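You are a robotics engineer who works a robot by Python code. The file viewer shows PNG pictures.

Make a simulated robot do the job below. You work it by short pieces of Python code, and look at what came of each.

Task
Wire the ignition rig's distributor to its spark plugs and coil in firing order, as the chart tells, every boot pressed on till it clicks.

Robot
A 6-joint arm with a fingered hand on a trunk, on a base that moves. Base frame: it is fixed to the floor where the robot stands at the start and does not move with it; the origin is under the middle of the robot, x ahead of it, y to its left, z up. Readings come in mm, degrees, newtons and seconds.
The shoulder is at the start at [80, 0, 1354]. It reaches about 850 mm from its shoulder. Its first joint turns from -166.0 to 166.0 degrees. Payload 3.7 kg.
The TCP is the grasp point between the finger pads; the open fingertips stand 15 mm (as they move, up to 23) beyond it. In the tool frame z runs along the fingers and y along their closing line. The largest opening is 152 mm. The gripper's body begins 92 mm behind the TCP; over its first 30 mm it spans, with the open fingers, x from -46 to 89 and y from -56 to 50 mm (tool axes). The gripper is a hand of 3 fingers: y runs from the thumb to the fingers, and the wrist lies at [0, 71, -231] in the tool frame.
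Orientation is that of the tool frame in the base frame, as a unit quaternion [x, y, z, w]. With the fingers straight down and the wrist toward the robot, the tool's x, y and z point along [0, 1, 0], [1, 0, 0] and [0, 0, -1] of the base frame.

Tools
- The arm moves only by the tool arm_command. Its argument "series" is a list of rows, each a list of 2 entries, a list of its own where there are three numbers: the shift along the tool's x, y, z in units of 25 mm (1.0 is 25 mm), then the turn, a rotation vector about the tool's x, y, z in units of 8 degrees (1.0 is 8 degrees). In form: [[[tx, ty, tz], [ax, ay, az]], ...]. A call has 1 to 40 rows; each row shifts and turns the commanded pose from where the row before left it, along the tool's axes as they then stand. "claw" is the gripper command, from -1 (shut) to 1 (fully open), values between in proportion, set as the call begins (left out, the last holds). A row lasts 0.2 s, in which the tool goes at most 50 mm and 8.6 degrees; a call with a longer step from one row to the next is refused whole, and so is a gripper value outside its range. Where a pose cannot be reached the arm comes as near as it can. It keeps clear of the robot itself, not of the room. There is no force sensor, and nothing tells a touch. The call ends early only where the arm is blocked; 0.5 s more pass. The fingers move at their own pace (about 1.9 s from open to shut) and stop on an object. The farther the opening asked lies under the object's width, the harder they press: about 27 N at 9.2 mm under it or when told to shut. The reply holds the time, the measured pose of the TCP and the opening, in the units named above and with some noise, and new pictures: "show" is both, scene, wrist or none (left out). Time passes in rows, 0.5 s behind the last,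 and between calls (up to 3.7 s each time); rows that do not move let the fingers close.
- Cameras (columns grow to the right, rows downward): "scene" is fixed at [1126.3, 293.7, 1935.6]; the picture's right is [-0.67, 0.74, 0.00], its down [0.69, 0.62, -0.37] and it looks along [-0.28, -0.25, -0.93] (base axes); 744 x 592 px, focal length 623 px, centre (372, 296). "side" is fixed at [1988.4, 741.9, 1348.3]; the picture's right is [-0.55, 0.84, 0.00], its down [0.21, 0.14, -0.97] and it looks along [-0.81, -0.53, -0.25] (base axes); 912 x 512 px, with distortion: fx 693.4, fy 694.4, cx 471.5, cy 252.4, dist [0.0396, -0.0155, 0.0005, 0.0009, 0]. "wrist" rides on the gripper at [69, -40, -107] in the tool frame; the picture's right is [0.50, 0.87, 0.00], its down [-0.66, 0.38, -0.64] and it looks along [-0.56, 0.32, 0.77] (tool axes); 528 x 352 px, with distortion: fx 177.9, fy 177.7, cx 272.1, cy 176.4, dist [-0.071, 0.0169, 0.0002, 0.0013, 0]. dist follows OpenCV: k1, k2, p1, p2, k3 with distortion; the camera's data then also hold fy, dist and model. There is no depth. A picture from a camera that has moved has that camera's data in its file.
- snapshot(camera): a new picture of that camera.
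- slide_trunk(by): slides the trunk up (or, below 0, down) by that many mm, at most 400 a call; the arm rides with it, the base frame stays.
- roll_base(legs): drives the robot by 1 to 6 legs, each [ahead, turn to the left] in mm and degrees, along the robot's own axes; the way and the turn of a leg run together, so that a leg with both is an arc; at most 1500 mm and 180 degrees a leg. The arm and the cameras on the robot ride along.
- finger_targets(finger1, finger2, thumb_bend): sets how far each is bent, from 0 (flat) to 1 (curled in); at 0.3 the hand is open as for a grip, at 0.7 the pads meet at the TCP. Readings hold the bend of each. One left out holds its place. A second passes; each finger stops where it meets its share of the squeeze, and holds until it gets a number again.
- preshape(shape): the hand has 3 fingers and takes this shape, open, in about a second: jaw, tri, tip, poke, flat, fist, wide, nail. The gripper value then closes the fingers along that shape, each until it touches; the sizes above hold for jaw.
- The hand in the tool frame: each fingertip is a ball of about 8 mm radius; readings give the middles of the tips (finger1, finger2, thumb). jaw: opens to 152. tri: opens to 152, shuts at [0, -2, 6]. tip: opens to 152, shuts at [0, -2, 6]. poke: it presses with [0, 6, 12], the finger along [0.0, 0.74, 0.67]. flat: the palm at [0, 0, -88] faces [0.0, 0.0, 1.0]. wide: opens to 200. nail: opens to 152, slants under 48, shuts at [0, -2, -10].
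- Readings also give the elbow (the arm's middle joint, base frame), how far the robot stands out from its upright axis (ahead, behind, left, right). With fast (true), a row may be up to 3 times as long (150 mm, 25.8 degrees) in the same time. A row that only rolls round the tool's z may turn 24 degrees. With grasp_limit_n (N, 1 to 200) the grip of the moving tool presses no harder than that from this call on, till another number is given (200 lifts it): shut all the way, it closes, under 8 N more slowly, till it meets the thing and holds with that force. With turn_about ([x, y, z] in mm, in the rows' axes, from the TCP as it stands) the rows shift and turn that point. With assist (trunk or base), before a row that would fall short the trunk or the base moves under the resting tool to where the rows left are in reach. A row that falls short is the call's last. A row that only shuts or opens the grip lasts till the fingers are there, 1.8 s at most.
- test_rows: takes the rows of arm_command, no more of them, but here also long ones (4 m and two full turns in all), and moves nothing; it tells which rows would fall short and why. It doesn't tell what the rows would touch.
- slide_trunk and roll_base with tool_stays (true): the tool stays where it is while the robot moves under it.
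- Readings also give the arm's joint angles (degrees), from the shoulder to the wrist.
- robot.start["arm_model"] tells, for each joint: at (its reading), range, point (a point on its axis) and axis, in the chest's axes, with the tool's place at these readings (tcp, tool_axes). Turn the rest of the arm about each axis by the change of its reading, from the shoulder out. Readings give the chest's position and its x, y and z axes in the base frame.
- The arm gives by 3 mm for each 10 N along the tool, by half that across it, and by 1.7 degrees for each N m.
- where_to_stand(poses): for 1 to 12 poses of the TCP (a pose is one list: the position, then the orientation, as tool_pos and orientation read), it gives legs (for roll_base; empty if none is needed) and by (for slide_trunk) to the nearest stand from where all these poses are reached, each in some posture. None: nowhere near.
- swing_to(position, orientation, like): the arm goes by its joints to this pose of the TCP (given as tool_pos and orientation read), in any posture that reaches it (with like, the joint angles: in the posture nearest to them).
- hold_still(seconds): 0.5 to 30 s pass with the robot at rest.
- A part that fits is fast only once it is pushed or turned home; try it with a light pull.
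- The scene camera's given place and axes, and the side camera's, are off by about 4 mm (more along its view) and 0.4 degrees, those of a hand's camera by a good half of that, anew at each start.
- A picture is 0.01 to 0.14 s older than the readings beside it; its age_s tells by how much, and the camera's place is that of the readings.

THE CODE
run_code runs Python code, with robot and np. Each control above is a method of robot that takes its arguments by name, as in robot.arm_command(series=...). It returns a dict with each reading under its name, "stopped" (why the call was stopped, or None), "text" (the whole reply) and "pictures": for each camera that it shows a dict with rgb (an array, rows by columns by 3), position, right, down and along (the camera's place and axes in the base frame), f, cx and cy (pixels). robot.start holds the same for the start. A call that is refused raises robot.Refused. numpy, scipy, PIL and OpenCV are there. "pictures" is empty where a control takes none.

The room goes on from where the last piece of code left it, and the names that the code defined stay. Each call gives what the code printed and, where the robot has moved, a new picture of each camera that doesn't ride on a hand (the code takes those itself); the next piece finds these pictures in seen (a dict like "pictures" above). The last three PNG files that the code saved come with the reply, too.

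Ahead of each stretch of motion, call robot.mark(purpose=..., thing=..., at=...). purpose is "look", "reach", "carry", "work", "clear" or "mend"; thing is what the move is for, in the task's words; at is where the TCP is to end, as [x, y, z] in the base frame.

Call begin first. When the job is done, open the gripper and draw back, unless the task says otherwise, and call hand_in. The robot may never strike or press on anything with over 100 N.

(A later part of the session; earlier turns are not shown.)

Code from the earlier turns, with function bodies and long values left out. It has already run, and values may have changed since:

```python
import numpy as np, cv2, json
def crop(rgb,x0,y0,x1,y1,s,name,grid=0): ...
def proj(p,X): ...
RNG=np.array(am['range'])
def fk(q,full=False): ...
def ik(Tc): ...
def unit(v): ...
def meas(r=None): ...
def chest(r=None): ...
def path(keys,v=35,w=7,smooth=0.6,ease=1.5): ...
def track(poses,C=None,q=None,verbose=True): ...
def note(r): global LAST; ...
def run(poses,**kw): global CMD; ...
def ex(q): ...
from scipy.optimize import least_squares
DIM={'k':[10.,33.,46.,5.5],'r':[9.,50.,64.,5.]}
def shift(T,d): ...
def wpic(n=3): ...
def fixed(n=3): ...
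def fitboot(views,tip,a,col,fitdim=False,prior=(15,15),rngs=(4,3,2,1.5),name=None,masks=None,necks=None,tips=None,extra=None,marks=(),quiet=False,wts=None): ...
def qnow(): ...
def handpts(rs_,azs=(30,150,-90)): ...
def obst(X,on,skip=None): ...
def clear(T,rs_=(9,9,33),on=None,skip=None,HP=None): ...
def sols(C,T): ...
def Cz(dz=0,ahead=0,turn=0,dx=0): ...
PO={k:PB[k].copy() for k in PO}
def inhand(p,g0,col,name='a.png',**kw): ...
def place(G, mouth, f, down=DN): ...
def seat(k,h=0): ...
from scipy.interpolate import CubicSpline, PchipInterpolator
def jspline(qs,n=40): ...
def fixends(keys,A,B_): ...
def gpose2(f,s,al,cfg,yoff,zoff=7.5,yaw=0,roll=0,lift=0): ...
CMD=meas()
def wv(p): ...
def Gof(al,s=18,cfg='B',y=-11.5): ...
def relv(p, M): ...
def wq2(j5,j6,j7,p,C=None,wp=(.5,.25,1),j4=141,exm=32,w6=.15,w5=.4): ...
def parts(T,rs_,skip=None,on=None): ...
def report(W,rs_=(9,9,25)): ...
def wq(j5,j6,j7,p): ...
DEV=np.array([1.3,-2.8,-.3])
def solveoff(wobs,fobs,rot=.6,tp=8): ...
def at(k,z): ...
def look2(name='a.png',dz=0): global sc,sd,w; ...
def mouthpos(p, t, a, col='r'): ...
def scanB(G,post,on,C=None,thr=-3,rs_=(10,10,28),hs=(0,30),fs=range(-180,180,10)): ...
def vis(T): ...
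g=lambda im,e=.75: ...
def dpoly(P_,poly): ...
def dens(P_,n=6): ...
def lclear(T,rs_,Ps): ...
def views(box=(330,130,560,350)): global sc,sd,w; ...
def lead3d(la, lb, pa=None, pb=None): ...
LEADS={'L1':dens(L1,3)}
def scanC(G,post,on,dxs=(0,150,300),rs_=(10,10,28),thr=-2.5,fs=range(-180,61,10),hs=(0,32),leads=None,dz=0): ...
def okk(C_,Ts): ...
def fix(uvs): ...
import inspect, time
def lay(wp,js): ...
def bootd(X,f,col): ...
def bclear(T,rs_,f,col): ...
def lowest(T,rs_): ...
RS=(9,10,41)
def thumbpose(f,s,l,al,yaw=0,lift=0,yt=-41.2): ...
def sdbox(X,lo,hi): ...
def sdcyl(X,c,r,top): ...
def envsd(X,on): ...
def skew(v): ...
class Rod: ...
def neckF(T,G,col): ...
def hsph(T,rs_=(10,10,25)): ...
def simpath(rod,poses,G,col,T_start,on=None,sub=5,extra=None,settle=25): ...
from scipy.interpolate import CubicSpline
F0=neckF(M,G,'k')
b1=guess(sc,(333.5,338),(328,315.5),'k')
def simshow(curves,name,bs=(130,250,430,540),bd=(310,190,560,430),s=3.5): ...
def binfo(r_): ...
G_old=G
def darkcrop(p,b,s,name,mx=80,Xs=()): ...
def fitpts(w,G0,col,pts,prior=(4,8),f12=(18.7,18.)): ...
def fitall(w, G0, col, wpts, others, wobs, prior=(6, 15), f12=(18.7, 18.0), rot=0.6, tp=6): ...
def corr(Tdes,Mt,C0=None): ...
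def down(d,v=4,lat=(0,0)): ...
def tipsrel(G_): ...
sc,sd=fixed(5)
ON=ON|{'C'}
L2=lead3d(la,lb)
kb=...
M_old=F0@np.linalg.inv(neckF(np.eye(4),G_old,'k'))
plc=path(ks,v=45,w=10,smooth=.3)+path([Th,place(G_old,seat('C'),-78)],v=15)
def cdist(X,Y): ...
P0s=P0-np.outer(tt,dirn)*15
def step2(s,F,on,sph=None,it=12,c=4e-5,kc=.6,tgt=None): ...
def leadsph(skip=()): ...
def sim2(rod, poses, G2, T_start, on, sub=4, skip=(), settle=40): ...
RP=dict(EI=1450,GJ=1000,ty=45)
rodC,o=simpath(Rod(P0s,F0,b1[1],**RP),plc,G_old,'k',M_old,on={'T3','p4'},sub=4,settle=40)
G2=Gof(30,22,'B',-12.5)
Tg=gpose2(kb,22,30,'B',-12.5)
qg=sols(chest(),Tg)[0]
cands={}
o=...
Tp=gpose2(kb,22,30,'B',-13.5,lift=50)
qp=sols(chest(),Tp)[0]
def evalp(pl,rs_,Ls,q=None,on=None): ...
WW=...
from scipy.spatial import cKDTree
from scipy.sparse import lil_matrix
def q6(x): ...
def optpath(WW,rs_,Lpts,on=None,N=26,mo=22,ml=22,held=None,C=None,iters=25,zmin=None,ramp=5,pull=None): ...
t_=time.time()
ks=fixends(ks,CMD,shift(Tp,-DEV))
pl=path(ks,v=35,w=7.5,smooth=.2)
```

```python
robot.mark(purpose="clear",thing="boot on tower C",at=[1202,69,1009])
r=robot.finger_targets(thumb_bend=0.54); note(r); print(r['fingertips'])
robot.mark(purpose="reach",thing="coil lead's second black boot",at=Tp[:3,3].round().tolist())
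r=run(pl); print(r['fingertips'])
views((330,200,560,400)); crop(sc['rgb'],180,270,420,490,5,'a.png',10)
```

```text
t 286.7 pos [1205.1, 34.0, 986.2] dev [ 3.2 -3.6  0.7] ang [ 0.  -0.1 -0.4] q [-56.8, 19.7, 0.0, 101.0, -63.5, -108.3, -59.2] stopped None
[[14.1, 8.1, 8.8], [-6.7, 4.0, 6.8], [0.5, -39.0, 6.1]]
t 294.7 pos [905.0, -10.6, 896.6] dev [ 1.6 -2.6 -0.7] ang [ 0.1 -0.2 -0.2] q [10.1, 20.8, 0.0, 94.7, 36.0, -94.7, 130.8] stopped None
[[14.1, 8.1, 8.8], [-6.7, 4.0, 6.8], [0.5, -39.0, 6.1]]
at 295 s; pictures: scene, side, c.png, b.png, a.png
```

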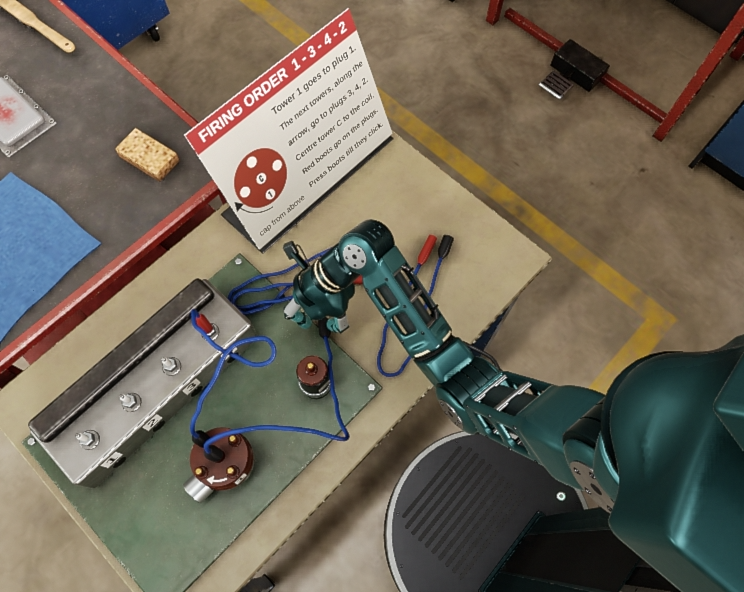

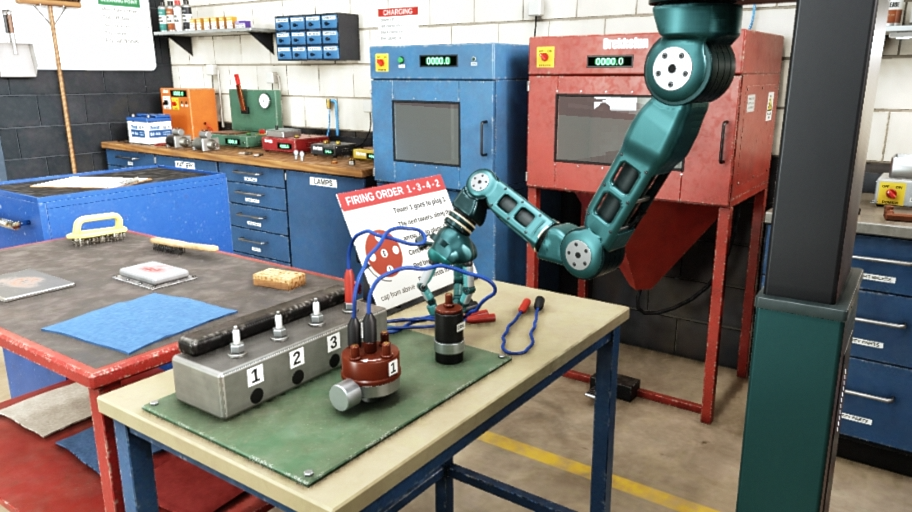

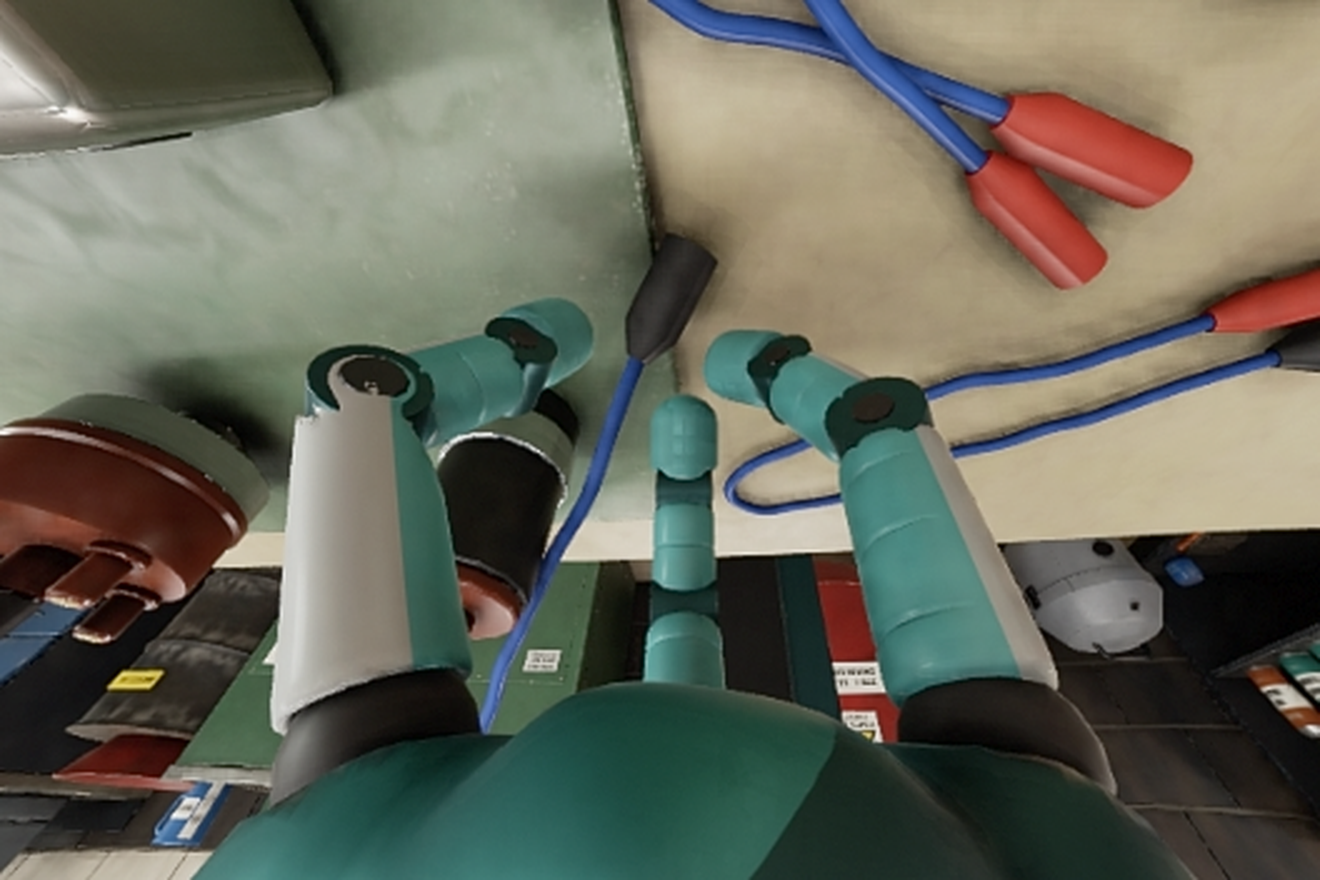

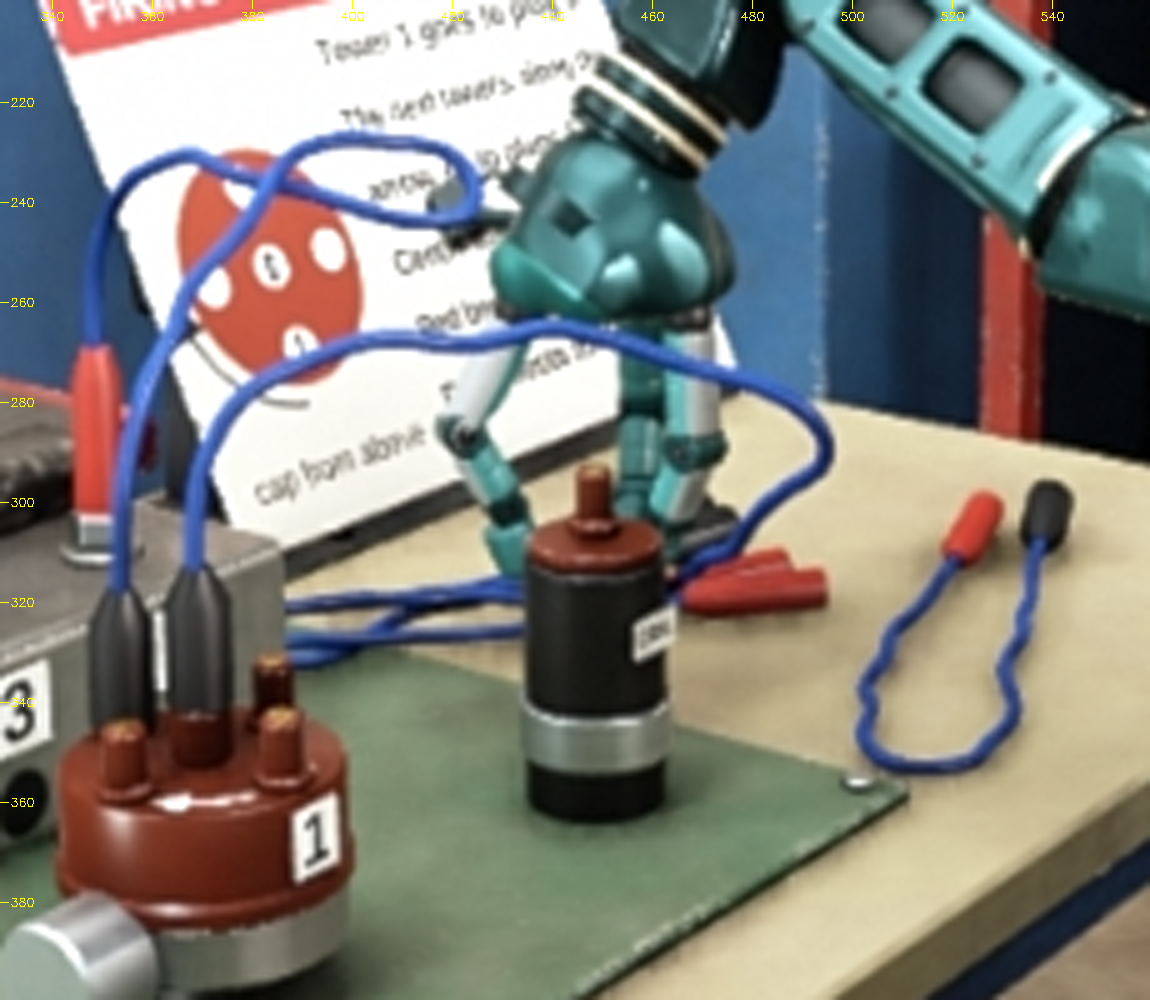

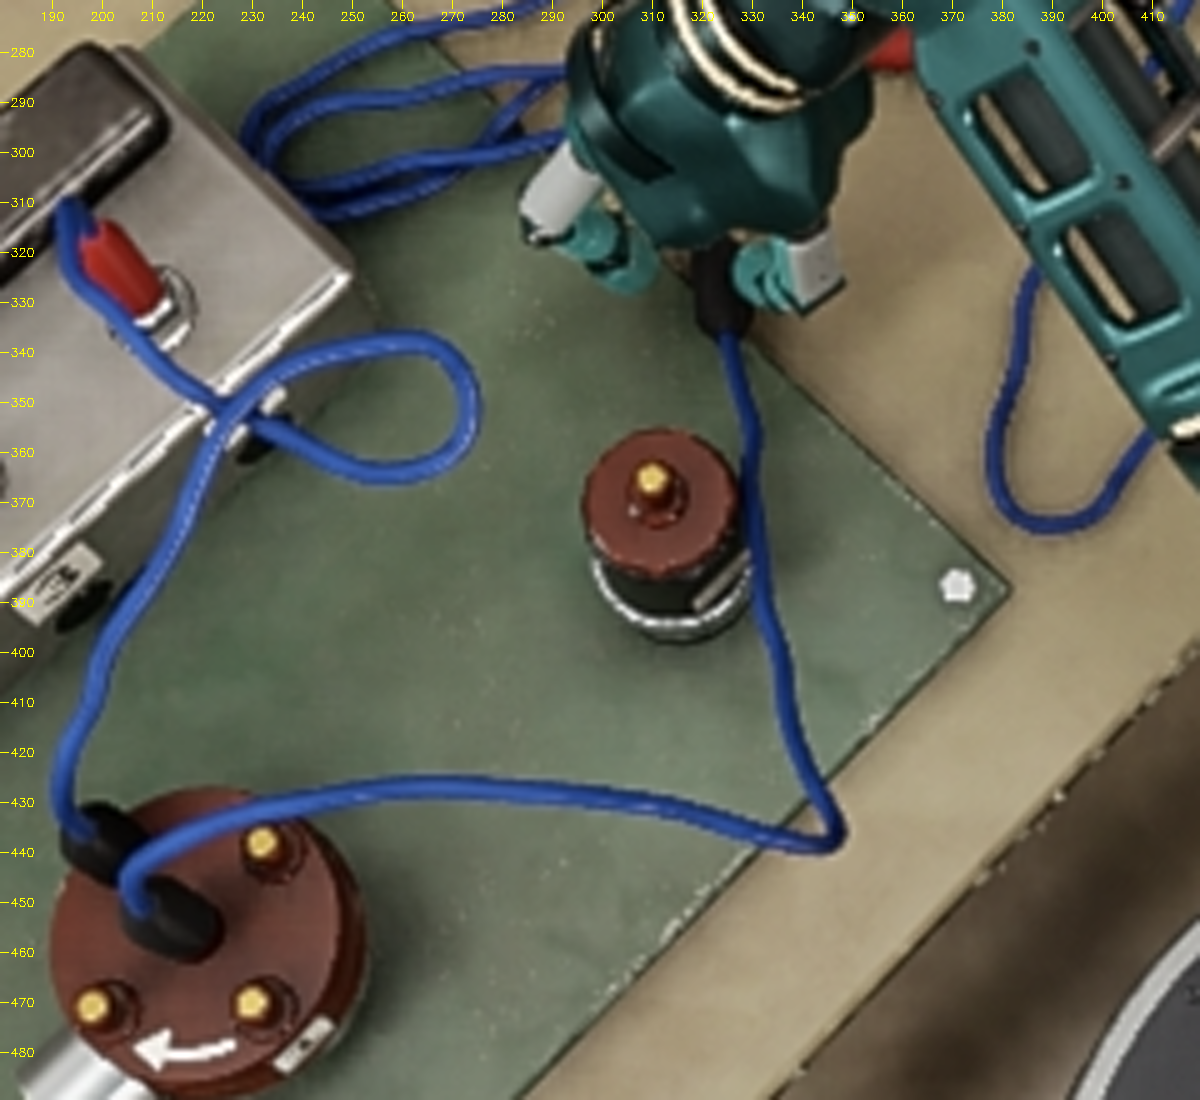

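```python
sc,sd=fixed(6); w=wpic(5)
kb2=fitboot([wv(w)],kb[0],kb[1],'k',prior=(4,5),rngs=(8,5,3,2,1.5),name='a.png'); print(kb2[0]-kb[0], kb2[0]-kb2[1]*46.1)
crop(g(sd['rgb'],.7),340,300,400,362,14,'b.png',5)
for al in (20,24):
  for hd in (-95,-85,-75):
    G2=Gof(al,23,'B',-12.5); T=place(G2,seat('coil'),hd); print(al,hd,clear(T,(10,10,28),skip='coil'),[q.round().tolist() for q in sols(chest(),T)],[q.round().tolist() for q in sols(chest(),shift(T,[0,0,35]))])
```

```text
tip [902.3 -33.2 826.8] az 229.7 el -34.5 a [-53.3 -62.8 -56.6] [(121, 0.12)]
[-1.9 -0.1 -0.5] [926.9  -4.3 852.9]
20 -95 (3.9, 'coilbody', 'f1') [[-49.0, -7.0, 0.0, 112.0, -77.0, -100.0, -26.0]] [[-49.0, -6.0, 0.0, 119.0, -78.0, -102.0, -34.0]]
20 -85 (3.9, 'coilbody', 'f1') [[-45.0, -14.0, 0.0, 118.0, -74.0, -87.0, -29.0]] [[-45.0, -13.0, 0.0, 125.0, -73.0, -89.0, -36.0]]
20 -75 (3.9, 'coilbody', 'f1') [] []
24 -95 (5.5, 'coilbody', 'f1') [[-48.0, -6.0, 0.0, 114.0, -74.0, -101.0, -31.0]] [[-48.0, -5.0, 0.0, 121.0, -76.0, -103.0, -39.0]]
24 -85 (5.5, 'coilbody', 'f1') [[-44.0, -13.0, 0.0, 120.0, -70.0, -89.0, -35.0]] [[-44.0, -11.0, 0.0, 127.0, -70.0, -91.0, -43.0]]
24 -75 (5.5, 'coilbody', 'f1') [] [[-37.0, -17.0, 0.0, 131.0, -63.0, -77.0, -48.0]]
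at 295 s; pictures: a.png, b.png
```

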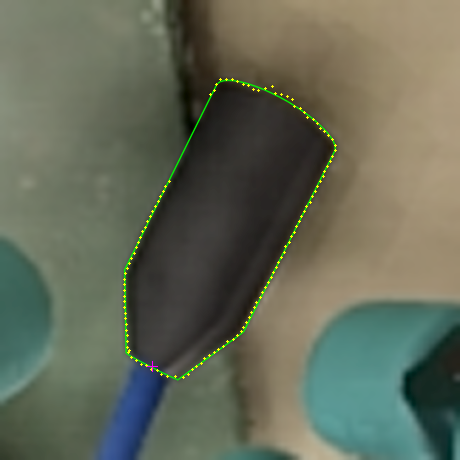

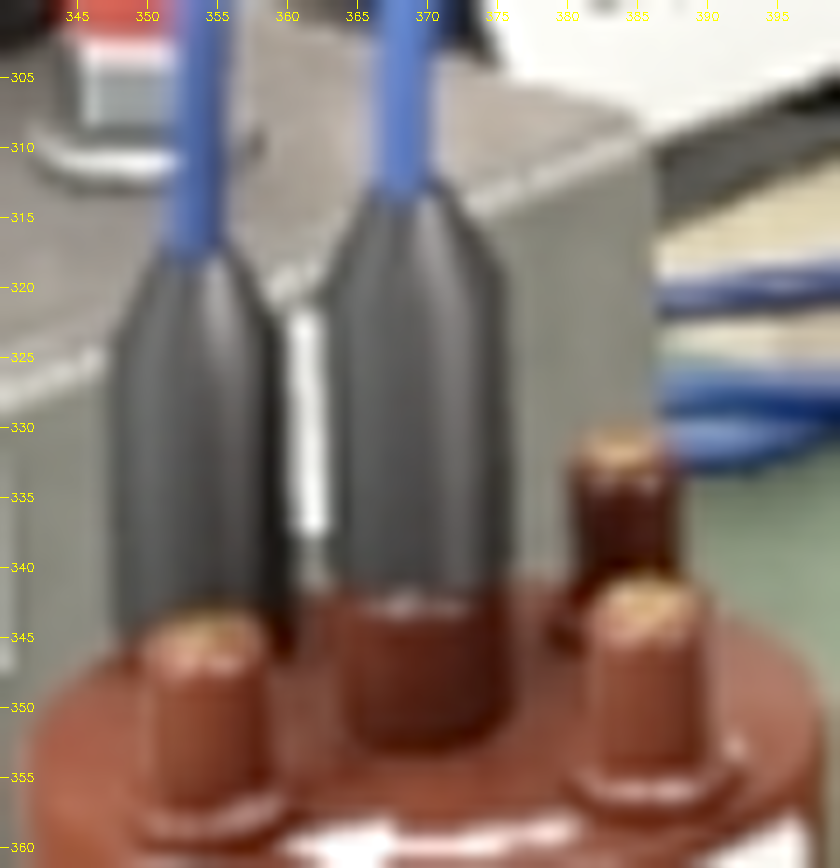

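```python
dv=meas()[:3,3]-CMD[:3,3]
Tg=gpose2(kb2,23,22,'B',-15,zoff=7.5); print(Tg[:3,3],lowest(Tg,RS),bclear(Tg,RS,kb2[:2],'k'),sols(chest(),Tg))
pl=path([CMD,shift(Tg,-dv+[0,0,20]-Tg[:3,1]*-2),shift(Tg,-dv)],v=14,w=4,smooth=.3,ease=1.2); track(pl); print([bclear(shift(T,dv),RS,kb2[:2],'k') for T in pl])
robot.mark(purpose="reach",thing="coil lead's second black boot",at=Tg[:3,3].round().tolist())
r=run(pl); w=wpic(4)
k3=fitboot([wv(w)],kb2[0],kb2[1],'k',prior=(4,5),rngs=(8,5,3,2,1.5),name='a.png')
Mi=np.linalg.inv(meas()); tipsrel((Mi[:3,:3]@k3[0]+Mi[:3,3],Mi[:3,:3]@k3[1]))
```

```text
[902.1 -10.3 847.1] [13.6, 17.1, 7.3] [0.8, 0.9, 6.8] [array([ 12.8,  23.8,   0. ,  77.7,  40.2, -89.7, 126.8])]
rows 5 maxstep 5.5 minmarg 19.9 end [ 13.1  23.4   0.   78.5  40.2 -90.2 126.8]
[[29.8, 26.7, 33.2], [17.5, 18.4, 22.3], [9.6, 10.4, 10.4], [2.7, 1.9, 6.9], [0.8, 0.9, 6.8]]
t 296.2 pos [901.6, -10.9, 847.2] dev [ 1.1 -3.2 -0.6] ang [-0.1 -0.3  0. ] q [12.9, 23.7, 0.0, 77.8, 40.5, -89.8, 126.8] stopped None
tip [902.7 -35.2 827.5] az 229.7 el -33.0 a [-54.2 -64.  -54.4] [(142, 0.21)]
G [ 21.7 -16.4  15.4] [93.8  0.2 34.7] s [ 9.4 29.6 23.2] h [-3.6  1.8 -1.4] lat [ 24.6  20.5 -22.5]
at 296 s; pictures: scene, side, a.png
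```

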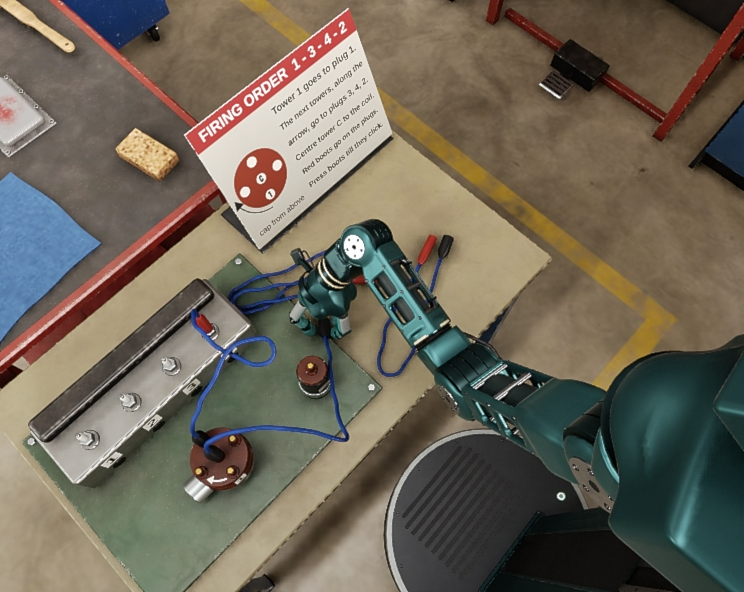

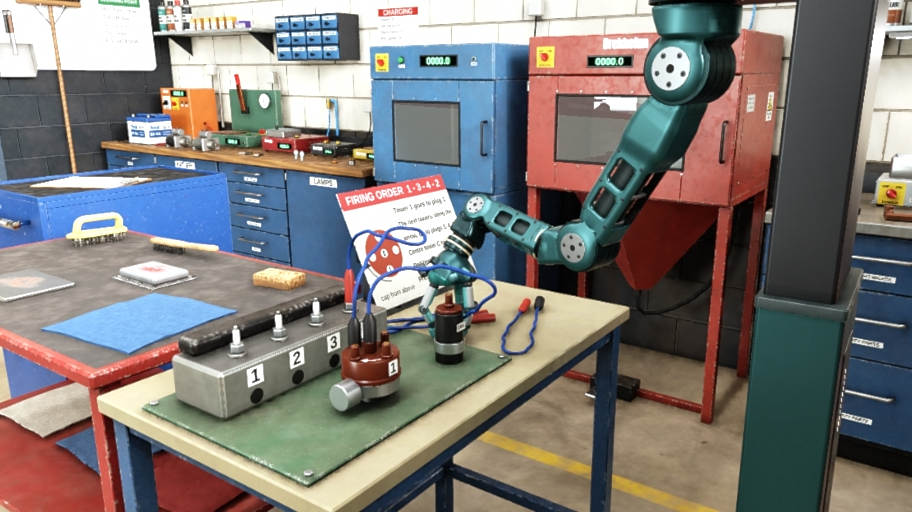

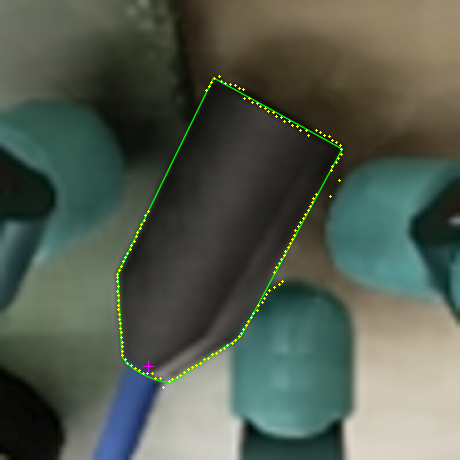

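```python
r=robot.finger_targets(finger1=0.70,finger2=0.70,thumb_bend=0.75); note(r); print(r['fingertips'],r['bend'])
w=wpic(4); G=inhand(w,(np.array([21.7,-13,15.4]),unit([.93,0,.35])),'k',rngs=(8,5,3,2,1.5))
M=meas(); hd=-90; Th=place(G,seat('coil',30),hd); Ts=place(G,seat('coil',0),hd); qh_=sols(chest(),Th)[0]; qg=qnow(); print(qh_,sols(chest(),Ts))
mid=lambda t,p: wq2(*(qg*(1-t)+qh_*t)[4:7],p)
WW=[qg,mid(.08,(895,-15,900)),mid(.45,(915,0,985)),mid(.8,(975,40,1020)),qh_]
ks,Z=optpath(WW,(10,10,25),LEADS['L1'],held=(*G,'k'),N=22); ks=fixends(ks,CMD,shift(Th,-DEV)); pl=path(ks,v=30,w=7,smooth=.2)
evalp(pl,(10,10,25),{'L1':LEADS['L1']}); print([T[:3,3].round().tolist() for T in pl[::3]])
r_,o=sim2(rodC,pl+path([Th,Ts],v=15),G,M,ON|{'coil'}); simshow(o[::6]+[o[-1]],'b.png',s=2.5,bs=(110,230,410,520),bd=(310,160,560,400))
```

```text
t 297.2 pos [901.4, -11.7, 848.0] dev [ 0.9 -4.   0.2] ang [-0.1 -0.3  0. ] q [12.9, 23.8, 0.0, 77.8, 40.5, -89.8, 126.8] stopped None
[[8.7, 5.0, 6.0], [-9.6, 4.7, 5.3], [-0.4, -27.9, 10.0]] [0.69, 0.69, 0.65]
mouth in tool [ 21.1 -10.7  16.7] axis [94.1  8.1 33. ] tilt 19.3 tips s [13.9 31.4 23.8] dist [17.9 18.  15.3] h [-6.5 -1.1  1.2]
[-48.7 -10.7   0.  119.6 -79.1 -93.9 -34.8] [array([-48.7, -11.4,   0. , 113.7, -78.7, -92.6, -28.2])]
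rows 36 maxstep 5.1 minmarg 16.9 end [-49.  -11.1   0.  120.1 -79.2 -94.2 -34.7]
clear [15, 22, 28, 34, 41, 46, 41, 36, 32, 28, 26, 23, 22, 21, 21, 21, 22, 23, 24, 25, 29, 29, 31, 36, 41, 38, 35, 32, 29, 27, 24, 23, 22, 20, 19, 18] (15.9, 'table', 'th')
L1 [99, 99, 99, 99, 90, 81, 73, 66, 61, 58, 54, 45, 38, 34, 33, 36, 42, 52, 56, 58, 57, 55, 54, 53, 54, 56, 60, 63, 56, 50, 45, 42, 41, 42, 45, 46]
ex 59
[[900.0, -9.0, 850.0], [895.0, -17.0, 868.0], [890.0, -23.0, 892.0], [887.0, -26.0, 920.0], [888.0, -25.0, 948.0], [895.0, -19.0, 971.0], [910.0, -11.0, 987.0], [928.0, 0.0, 997.0], [949.0, 13.0, 1004.0], [969.0, 25.0, 1007.0], [989.0, 38.0, 1005.0], [1005.0, 49.0, 997.0]]
touch 0000000000000000000023224335444543322433 end moment 14.9
at 297 s; pictures: scene, side, a.png, b.png
```

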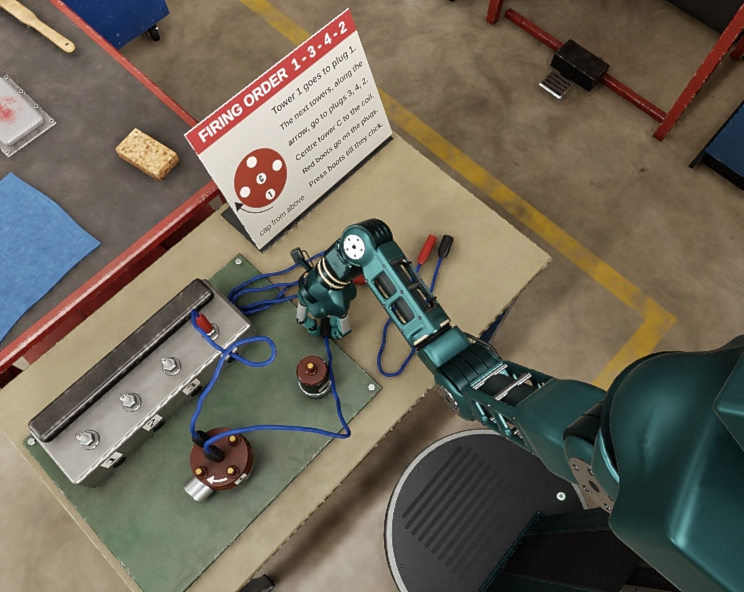

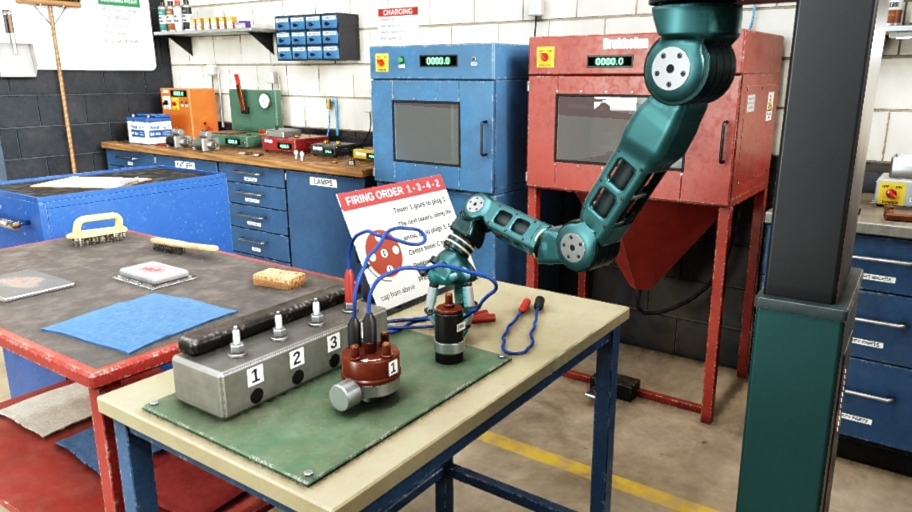

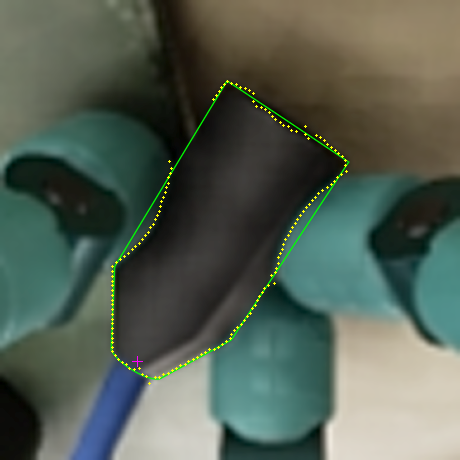

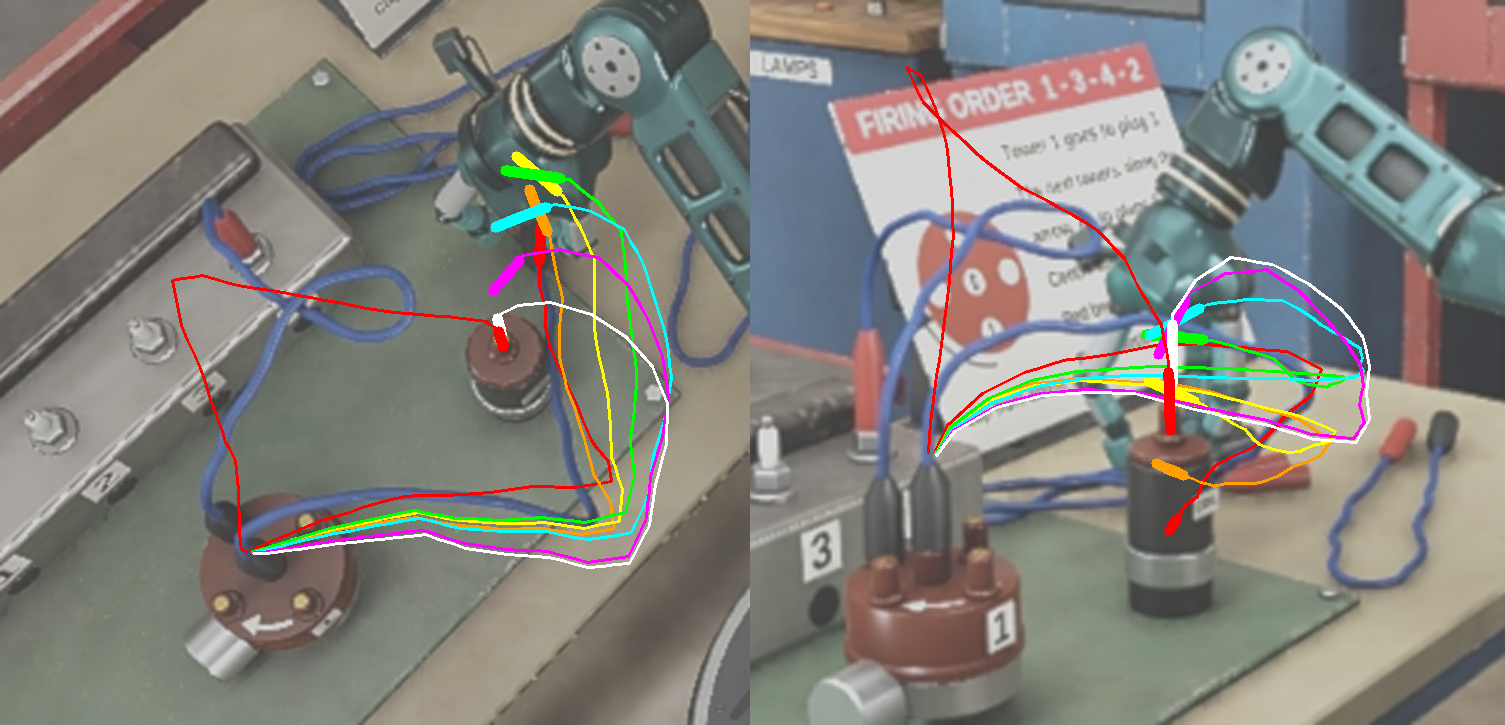

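```python
def tryroute(mids,Th,Ts,rod,G,on,Lp,show=True,opt=False):
    qh_=sols(chest(),Th)[0]; WW=[qnow()]+[wq2(*j,p,w6=.08) for j,p in mids]+[qh_]
    if show:
        for q in WW[1:-1]: T=chest()@fk(q); print('  ',q.round(),T[:3,3].round(),'z',(T[:3,2]*100).round(),'neck',(-T[:3,:3]@G[1]*100).round())
    ks=optpath(WW,(10,10,25),Lp,held=(*G,rod.col),N=22)[0] if opt else jspline(WW,80)
    ks=fixends(ks,CMD,Th); pl=path(ks,v=40,w=10,smooth=.2); r_,o=sim2(rod,pl+path([Th,Ts],v=15),G,meas(),on,sub=4); X=o[-2]
    print('   rows',len(pl),'clear',min(clear(T,(10,10,25)) for T in pl),round(min(lclear(T,(10,10,25),Lp) for T in pl)),'ymax',X[X[:,1].argmax()].round(),'top',X[X[:,2].argmax()].round()); return WW,o
R1={}
R1['a']=tryroute([((45,-92,115),(885,-15,900)),((70,-90,40),(850,10,980)),((40,-85,-50),(870,40,1010)),((-30,-80,-60),(940,55,1015))],Th,Ts,rodC,G,ON|{'coil'},LEADS['L1'])
R1['b']=tryroute([((35,-92,125),(890,-15,900)),((-30,-90,130),(880,20,1000)),((-80,-95,80),(920,60,1030)),((-90,-95,10),(970,60,1020))],Th,Ts,rodC,G,ON|{'coil'},LEADS['L1'])
R1['c']=tryroute([((40,-92,115),(885,-15,900)),((10,-95,50),(800,20,980)),((-30,-90,-30),(790,40,1000)),((-60,-90,-50),(900,50,1015))],Th,Ts,rodC,G,ON|{'coil'},LEADS['L1'])
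R1['d']=tryroute([((45,-92,115),(885,-15,900)),((90,-80,20),(810,30,1000)),((50,-75,-90),(820,50,1010)),((-20,-70,-85),(910,55,1015))],Th,Ts,rodC,G,ON|{'coil'},LEADS['L1'])
simshow([v[1][-2] for v in R1.values()],'b.png',s=2.5,bs=(110,230,410,520),bd=(310,160,560,400))
```

```text
[ 16.  15.   0. 101.  45. -92. 115.] [885. -15. 900.] z [  8. -17. -98.] neck [53. 81. 24.]
   [ 36.  -6.   0. 118.  70. -90.  40.] [850.  10. 980.] z [  7. -91. -42.] neck [  3.  70. -72.]
   [ 37. -13.   0. 127.  40. -85. -50.] [ 870.   40. 1010.] z [ 37. -93.  -3.] neck [-100.   -4.   -9.]
   [-11. -14.   0. 141. -33. -81. -60.] [ 940.   39. 1014.] z [ 27. -85. -45.] neck [-39. -21.  90.]
touch 00000000000000000000133333313466666 end moment 18.6
   rows 31 clear (16.4, 'coil', 'f1') 42 ymax [1056.  206.  955.] top [ 969.   73. 1008.]
   [ 11.  17.   0. 101.  35. -92. 125.] [890. -15. 900.] z [  -1.   -8. -100.] neck [64. 72. 27.]
   [-21.   9.   0. 121. -30. -90. 130.] [ 880.   20. 1000.] z [-77. -25. -58.] neck [ 65.  55. -53.]
   [-42.  -3.   0.  94. -80. -95.  80.] [ 920.   60. 1030.] z [-61. -62.  49.] neck [-43.  90.  -6.]
   [-48. -14.   0. 109. -90. -95.  10.] [ 970.   60. 1020.] z [-13. -98.  15.] neck [-20.  49.  85.]
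touch 000000000000021123463534344332223 end moment 13.8
   rows 29 clear (-16.4, 'coilbody', 'cam') 22 ymax [1048.  202.  953.] top [ 976.   68. 1017.]
   [ 14.  15.   0. 103.  40. -92. 115.] [885. -15. 900.] z [ -0. -18. -98.] neck [55. 82. 19.]
   [ 11.  -4.   0. 132.  10. -95.  50.] [800.  20. 980.] z [-49. -73. -48.] neck [-28.  89. -37.]
   [  8. -11.   0. 136. -30. -90. -30.] [ 790.   40. 1000.] z [-22. -91. -36.] neck [-70.  26.  67.]
   [-23. -14.   0. 137. -60. -90. -50.] [ 900.   50. 1015.] z [ -6. -89. -45.] neck [-21. -11.  97.]
touch 000000000000022234022212333222222 end moment 14.4
   rows 29 clear (17.0, 'coil', 'f1') 44 ymax [1089.  227.  939.] top [1172.   60.  997.]
   [ 16.  15.   0. 101.  45. -92. 115.] [885. -15. 900.] z [  8. -17. -98.] neck [53. 81. 24.]
   [ 45. -13.   0. 111.  90. -80.  20.] [ 810.   30. 1000.] z [ -6. -99. -12.] neck [ 27.  42. -87.]
   [ 50. -10.   0. 118.  50. -75. -90.] [ 820.   50. 1010.] z [ 50. -86.   8.] neck [-94. -13.  32.]
   [  4. -14.   0. 141. -18. -70. -85.] [ 910.   36. 1014.] z [ 34. -79. -50.] neck [-20. -26.  94.]
touch 0000000000000000000000001222222212222222 end moment 23.7
   rows 36 clear (14.4, 'coil', 'f1') 42 ymax [1055.  209.  971.] top [1156.   73. 1006.]
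at 297 s; pictures: b.png
```

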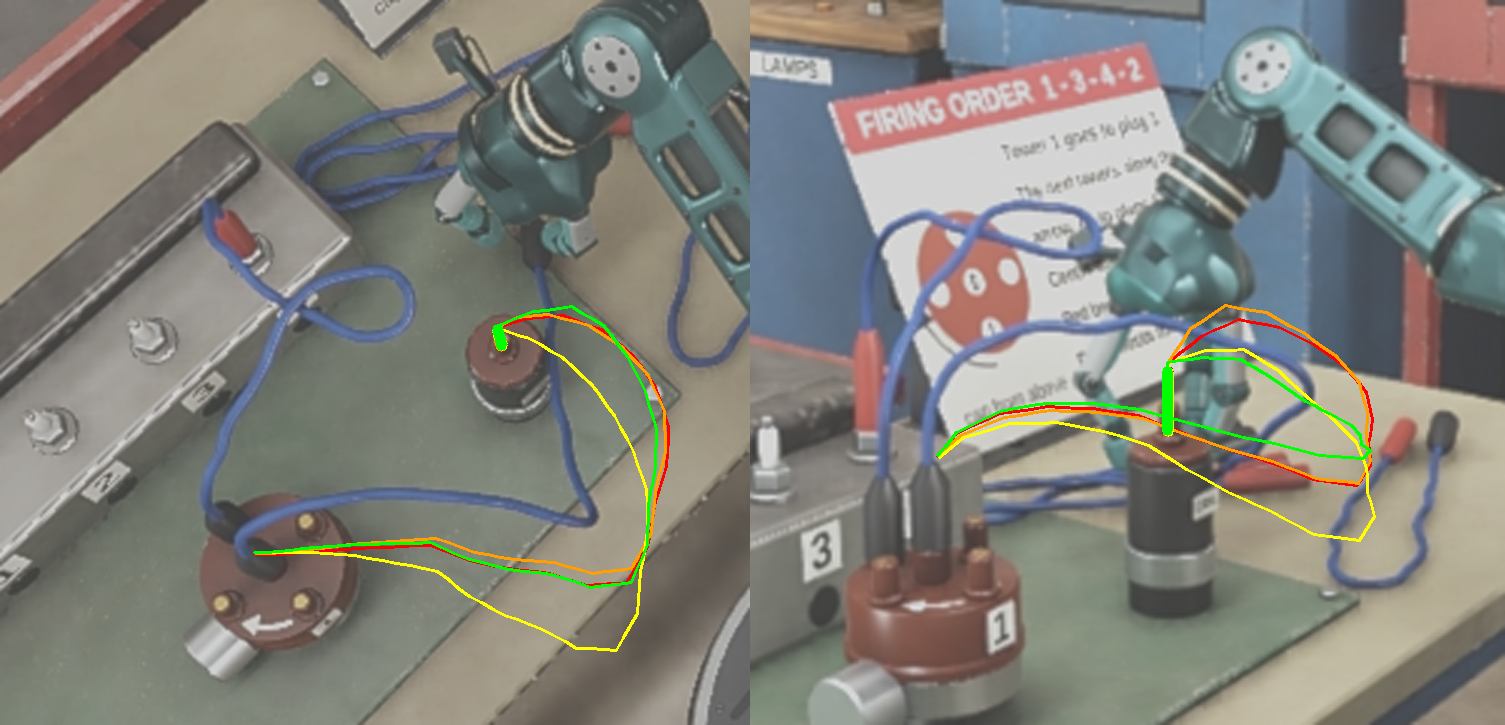

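```python
def ikfree(Tc):
    global RNG
    keep=RNG; RNG=keep.copy(); RNG[4]=[-181,181]; RNG[6]=[-181,181]; RNG[5]=[-140,0]
    try: return ik(Tc)
    finally: RNG=keep
for dz in (0,120,-150):
    for hd in (-10,10,20,30,40,50,60):
        T=place(G,seat('coil',15),hd); print(dz,hd,[q.round().astype(int).tolist() for q in ikfree(np.linalg.inv(Cz(dz))@T)],clear(place(G,seat('coil'),hd),(10,10,28),skip='coil') if dz==0 else '')
```

```text
0 -10 [[26, -2, 0, 108, 71, -69, -174]] (2.4, 'coilbody', 'f1')
0 10 [[24, 12, 0, 90, 77, -86, 177]] (2.4, 'coilbody', 'f1')
0 20 [[22, 19, 0, 80, 79, -93, 172]] (2.4, 'coilbody', 'f1')
0 30 [[20, 26, 0, 68, 79, -99, 166]] (2.4, 'coilbody', 'f1')
0 40 [[17, 34, 0, 54, 77, -105, 159]] (2.4, 'coilbody', 'f1')
0 50 [[14, 45, 0, 33, 73, -109, 147]] (2.4, 'coilbody', 'f1')
0 60 [] (2.4, 'coilbody', 'f1')
120 -10 [[26, 0, 0, 79, 82, -63, 157]] 
120 10 [[24, 16, 0, 58, 81, -80, 149]] 
120 20 [[22, 26, 0, 41, 79, -86, 141]] 
120 30 [] 
120 40 [] 
120 50 [] 
120 60 [] 
-150 -10 [[26, 9, 0, 131, 63, -83, -142]] 
-150 10 [[24, 21, 0, 112, 77, -93, -153]] 
-150 20 [[22, 26, 0, 102, 81, -98, -158]] 
-150 30 [[20, 32, 0, 92, 85, -103, -164]] 
-150 40 [[17, 38, 0, 81, 87, -109, -170]] 
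-150 50 [[14, 43, 0, 69, 87, -115, -176]] 
-150 60 [[11, 50, 0, 56, 86, -121, 176]]
at 297 s; pictures: none, as the robot has not moved
```

```python
outs=[]
for hd in (35,45):
    Th=place(G,seat('coil',30),hd); Ts=place(G,seat('coil',0),hd); print(sols(chest(),Th),sols(chest(),Ts))
    qh_=sols(chest(),Th)[0]; qg=qnow(); mid=lambda t,p: wq2(*(qg*(1-t)+qh_*t)[4:7],p)
    WW=[qg,mid(.15,(905,-10,900)),mid(.6,(930,5,985)),mid(.9,(965,30,1005)),qh_]
    ks,Z=optpath(WW,(10,10,25),LEADS['L1'],held=(*G,'k'),N=16); ks=fixends(ks,CMD,shift(Th,-DEV)); pl=path(ks,v=28,w=6,smooth=.2)
    evalp(pl,(10,10,25),{'L1':LEADS['L1']}); print([T[:3,3].round().tolist() for T in pl[::2]])
    r_,o=sim2(rodC,pl+path([Th,Ts],v=15),G,meas(),ON|{'coil'},settle=80); outs+=[o[len(pl)//2],o[-2],o[-1]]; X=o[-1]; print('ymax',X[X[:,1].argmax()].round(),'top',X[X[:,2].argmax()].round())
    Gk=Gof(28,22,'B',-12.5); print({(k,f_):lclear(place(Gk,seat(k,h),f_),(10,10,30),X[3:-6]) for k,f_,h in [('T4',-50,0),('T4',-60,30),('T4',-100,0),('T4',-100,30),('T1',-70,0),('T1',-100,30)]})
simshow(outs,'b.png',s=2.5,bs=(110,230,410,520),bd=(310,160,560,400))
```

```text
[array([  18.6,   30.1,    0. ,   64.9,   79.2, -102.9,  166.3])] [array([  18.6,   30.8,    0. ,   57.1,   77.7, -101.5,  159.2])]
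rows 12 maxstep 4.6 minmarg 5.3 end [  18.9   29.6    0.    65.8   79.3 -103.2  166.7]
clear [15, 34, 46, 39, 33, 30, 34, 34, 29, 24, 20, 19] (15.1, 'table', 'th')
L1 [99, 99, 99, 99, 99, 99, 94, 82, 72, 65, 63, 63]
ex 245
[[903.0, -8.0, 854.0], [918.0, -6.0, 894.0], [934.0, -0.0, 936.0], [950.0, 11.0, 971.0], [966.0, 27.0, 991.0], [981.0, 46.0, 993.0]]
touch 0000000000000000 end moment 13.2
ymax [1101.  100. 1170.] top [1119.  100. 1187.]
{('T4', -50): 29.0, ('T4', -60): 8.2, ('T4', -100): -10.1, ('T1', -70): 51.6, ('T1', -100): 29.3}
[array([  15.6,   38.2,    0. ,   49.9,   77.1, -108.3,  157.8])] [array([  15.6,   40.6,    0. ,   38.5,   74.4, -106.1,  148.7])]
rows 12 maxstep 4.3 minmarg 6.3 end [  15.8   37.6    0.    51.2   77.3 -108.7  158.5]
clear [14, 34, 48, 42, 36, 32, 36, 36, 31, 25, 21, 19] (14.9, 'table', 'th')
L1 [99, 99, 99, 99, 99, 99, 93, 81, 70, 63, 59, 59]
ex 247
[[903.0, -8.0, 854.0], [918.0, -8.0, 894.0], [934.0, -3.0, 935.0], [949.0, 7.0, 969.0], [965.0, 23.0, 990.0], [980.0, 43.0, 993.0]]
touch 0000000000000000 end moment 12.9
ymax [1100.   94. 1173.] top [1118.   93. 1190.]
{('T4', -50): 29.1, ('T4', -60): 8.4, ('T4', -100): -9.9, ('T1', -70): 51.7, ('T1', -100): 29.4}
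at 297 s; pictures: b.png
```

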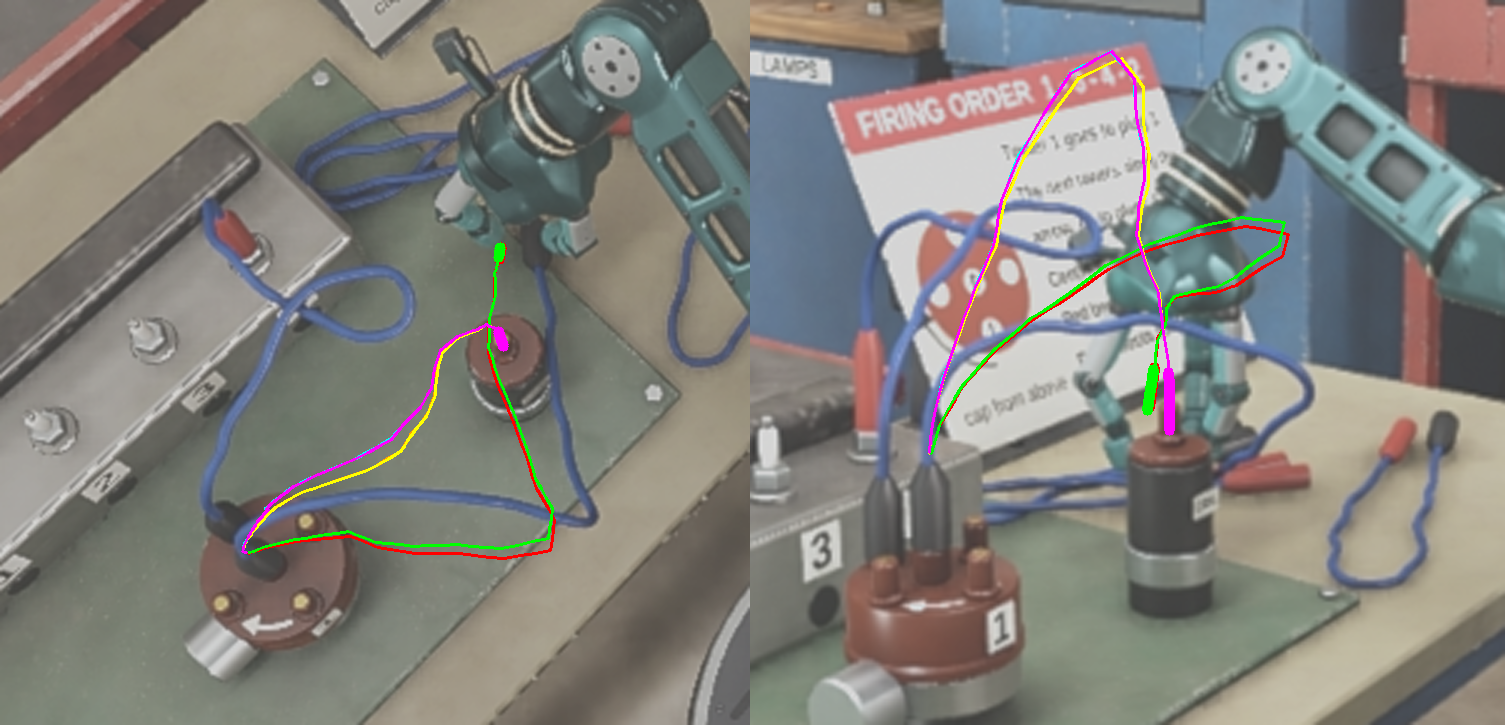

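```python
hd=38; Th=place(G,seat('coil',31),hd); qh_=sols(chest(),Th)[0]; qg=qnow(); print(qh_)
WW=[qg,mid(.15,(905,-10,900)),mid(.6,(930,5,985)),mid(.9,(965,30,1005)),qh_]
ks,Z=optpath(WW,(10,10,25),LEADS['L1'],held=(*G,'k'),N=16,mo=26); ks=fixends(ks,CMD,shift(Th,-DEV)); pl=path(ks,v=22,w=5,smooth=.2,ease=2)
ok,ms,qs=evalp(pl,(10,10,25),{'L1':LEADS['L1']}); print([(T[:3,:3]@G[0]+T[:3,3]+DEV-PO['coil']).round().tolist() for T in pl[5:]])
robot.mark(purpose="carry",thing="coil lead's second boot to the coil",at=Th[:3,3].round().tolist())
r=run(pl); print(r['fingertips'])
sc,sd=fixed(4); w=wpic(6); G_pick=G
G=inhand(w,G,'k',name='a.png',rngs=(4,3,2,1.5))
crop(g(w['rgb'],.7),225,45,345,190,7,'b.png',10); crop(g(sd['rgb'],.7),420,245,480,320,12,'c.png',5)
M=meas(); t_=M[:3,:3]@G[0]+M[:3,3]; print(t_-seat('coil'),M[:3,:3]@G[1]*100,proj(wv(w),PO['coil']),proj(sd,PO['coil']),proj(sd,t_),proj(sd,t_-M[:3,:3]@G[1]*46.1))
```

```text
[  17.8   32.4    0.    61.    78.9 -104.7  164.3]
rows 15 maxstep 3.7 minmarg 7.3 end [  18.    31.8    0.    62.    79.  -105.   164.7]
clear [15, 25, 42, 47, 41, 37, 32, 34, 37, 37, 33, 28, 24, 21, 20] (15.3, 'table', 'th')
L1 [99, 99, 99, 99, 99, 99, 99, 99, 91, 81, 73, 66, 62, 61, 61]
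ex 245
[[-63.0, -61.0, -50.0], [-55.0, -57.0, -34.0], [-48.0, -51.0, -20.0], [-40.0, -45.0, -8.0], [-32.0, -37.0, 2.0], [-24.0, -29.0, 8.0], [-16.0, -20.0, 12.0], [-8.0, -10.0, 13.0], [-2.0, -3.0, 12.0], [0.0, -0.0, 11.0]]
t 300.8 pos [984.8, 45.8, 994.6] dev [ 2.1 -3.   0.9] ang [-0.1  0.  -0.3] q [17.6, 32.3, 0.0, 61.2, 79.0, -104.4, 164.3] stopped None
[[8.2, 4.3, 5.7], [-8.0, 4.3, 6.3], [-0.4, -27.9, 10.0]]
mouth in tool [19.4 -9.9 21. ] axis [91.8 11.5 38. ] tilt 22.4 tips s [14.4 29.1 24.4] dist [18.7 17.9 15.6] h [-10.6  -3.9  -1.9]
[ 3.8  3.3 32.3] [  2.1   6.  -99.8] [287.  111.1] [448.4 293.1] [448.5 287.3] [447.3 262.5]
at 301 s; pictures: scene, side, a.png, b.png, c.png
```

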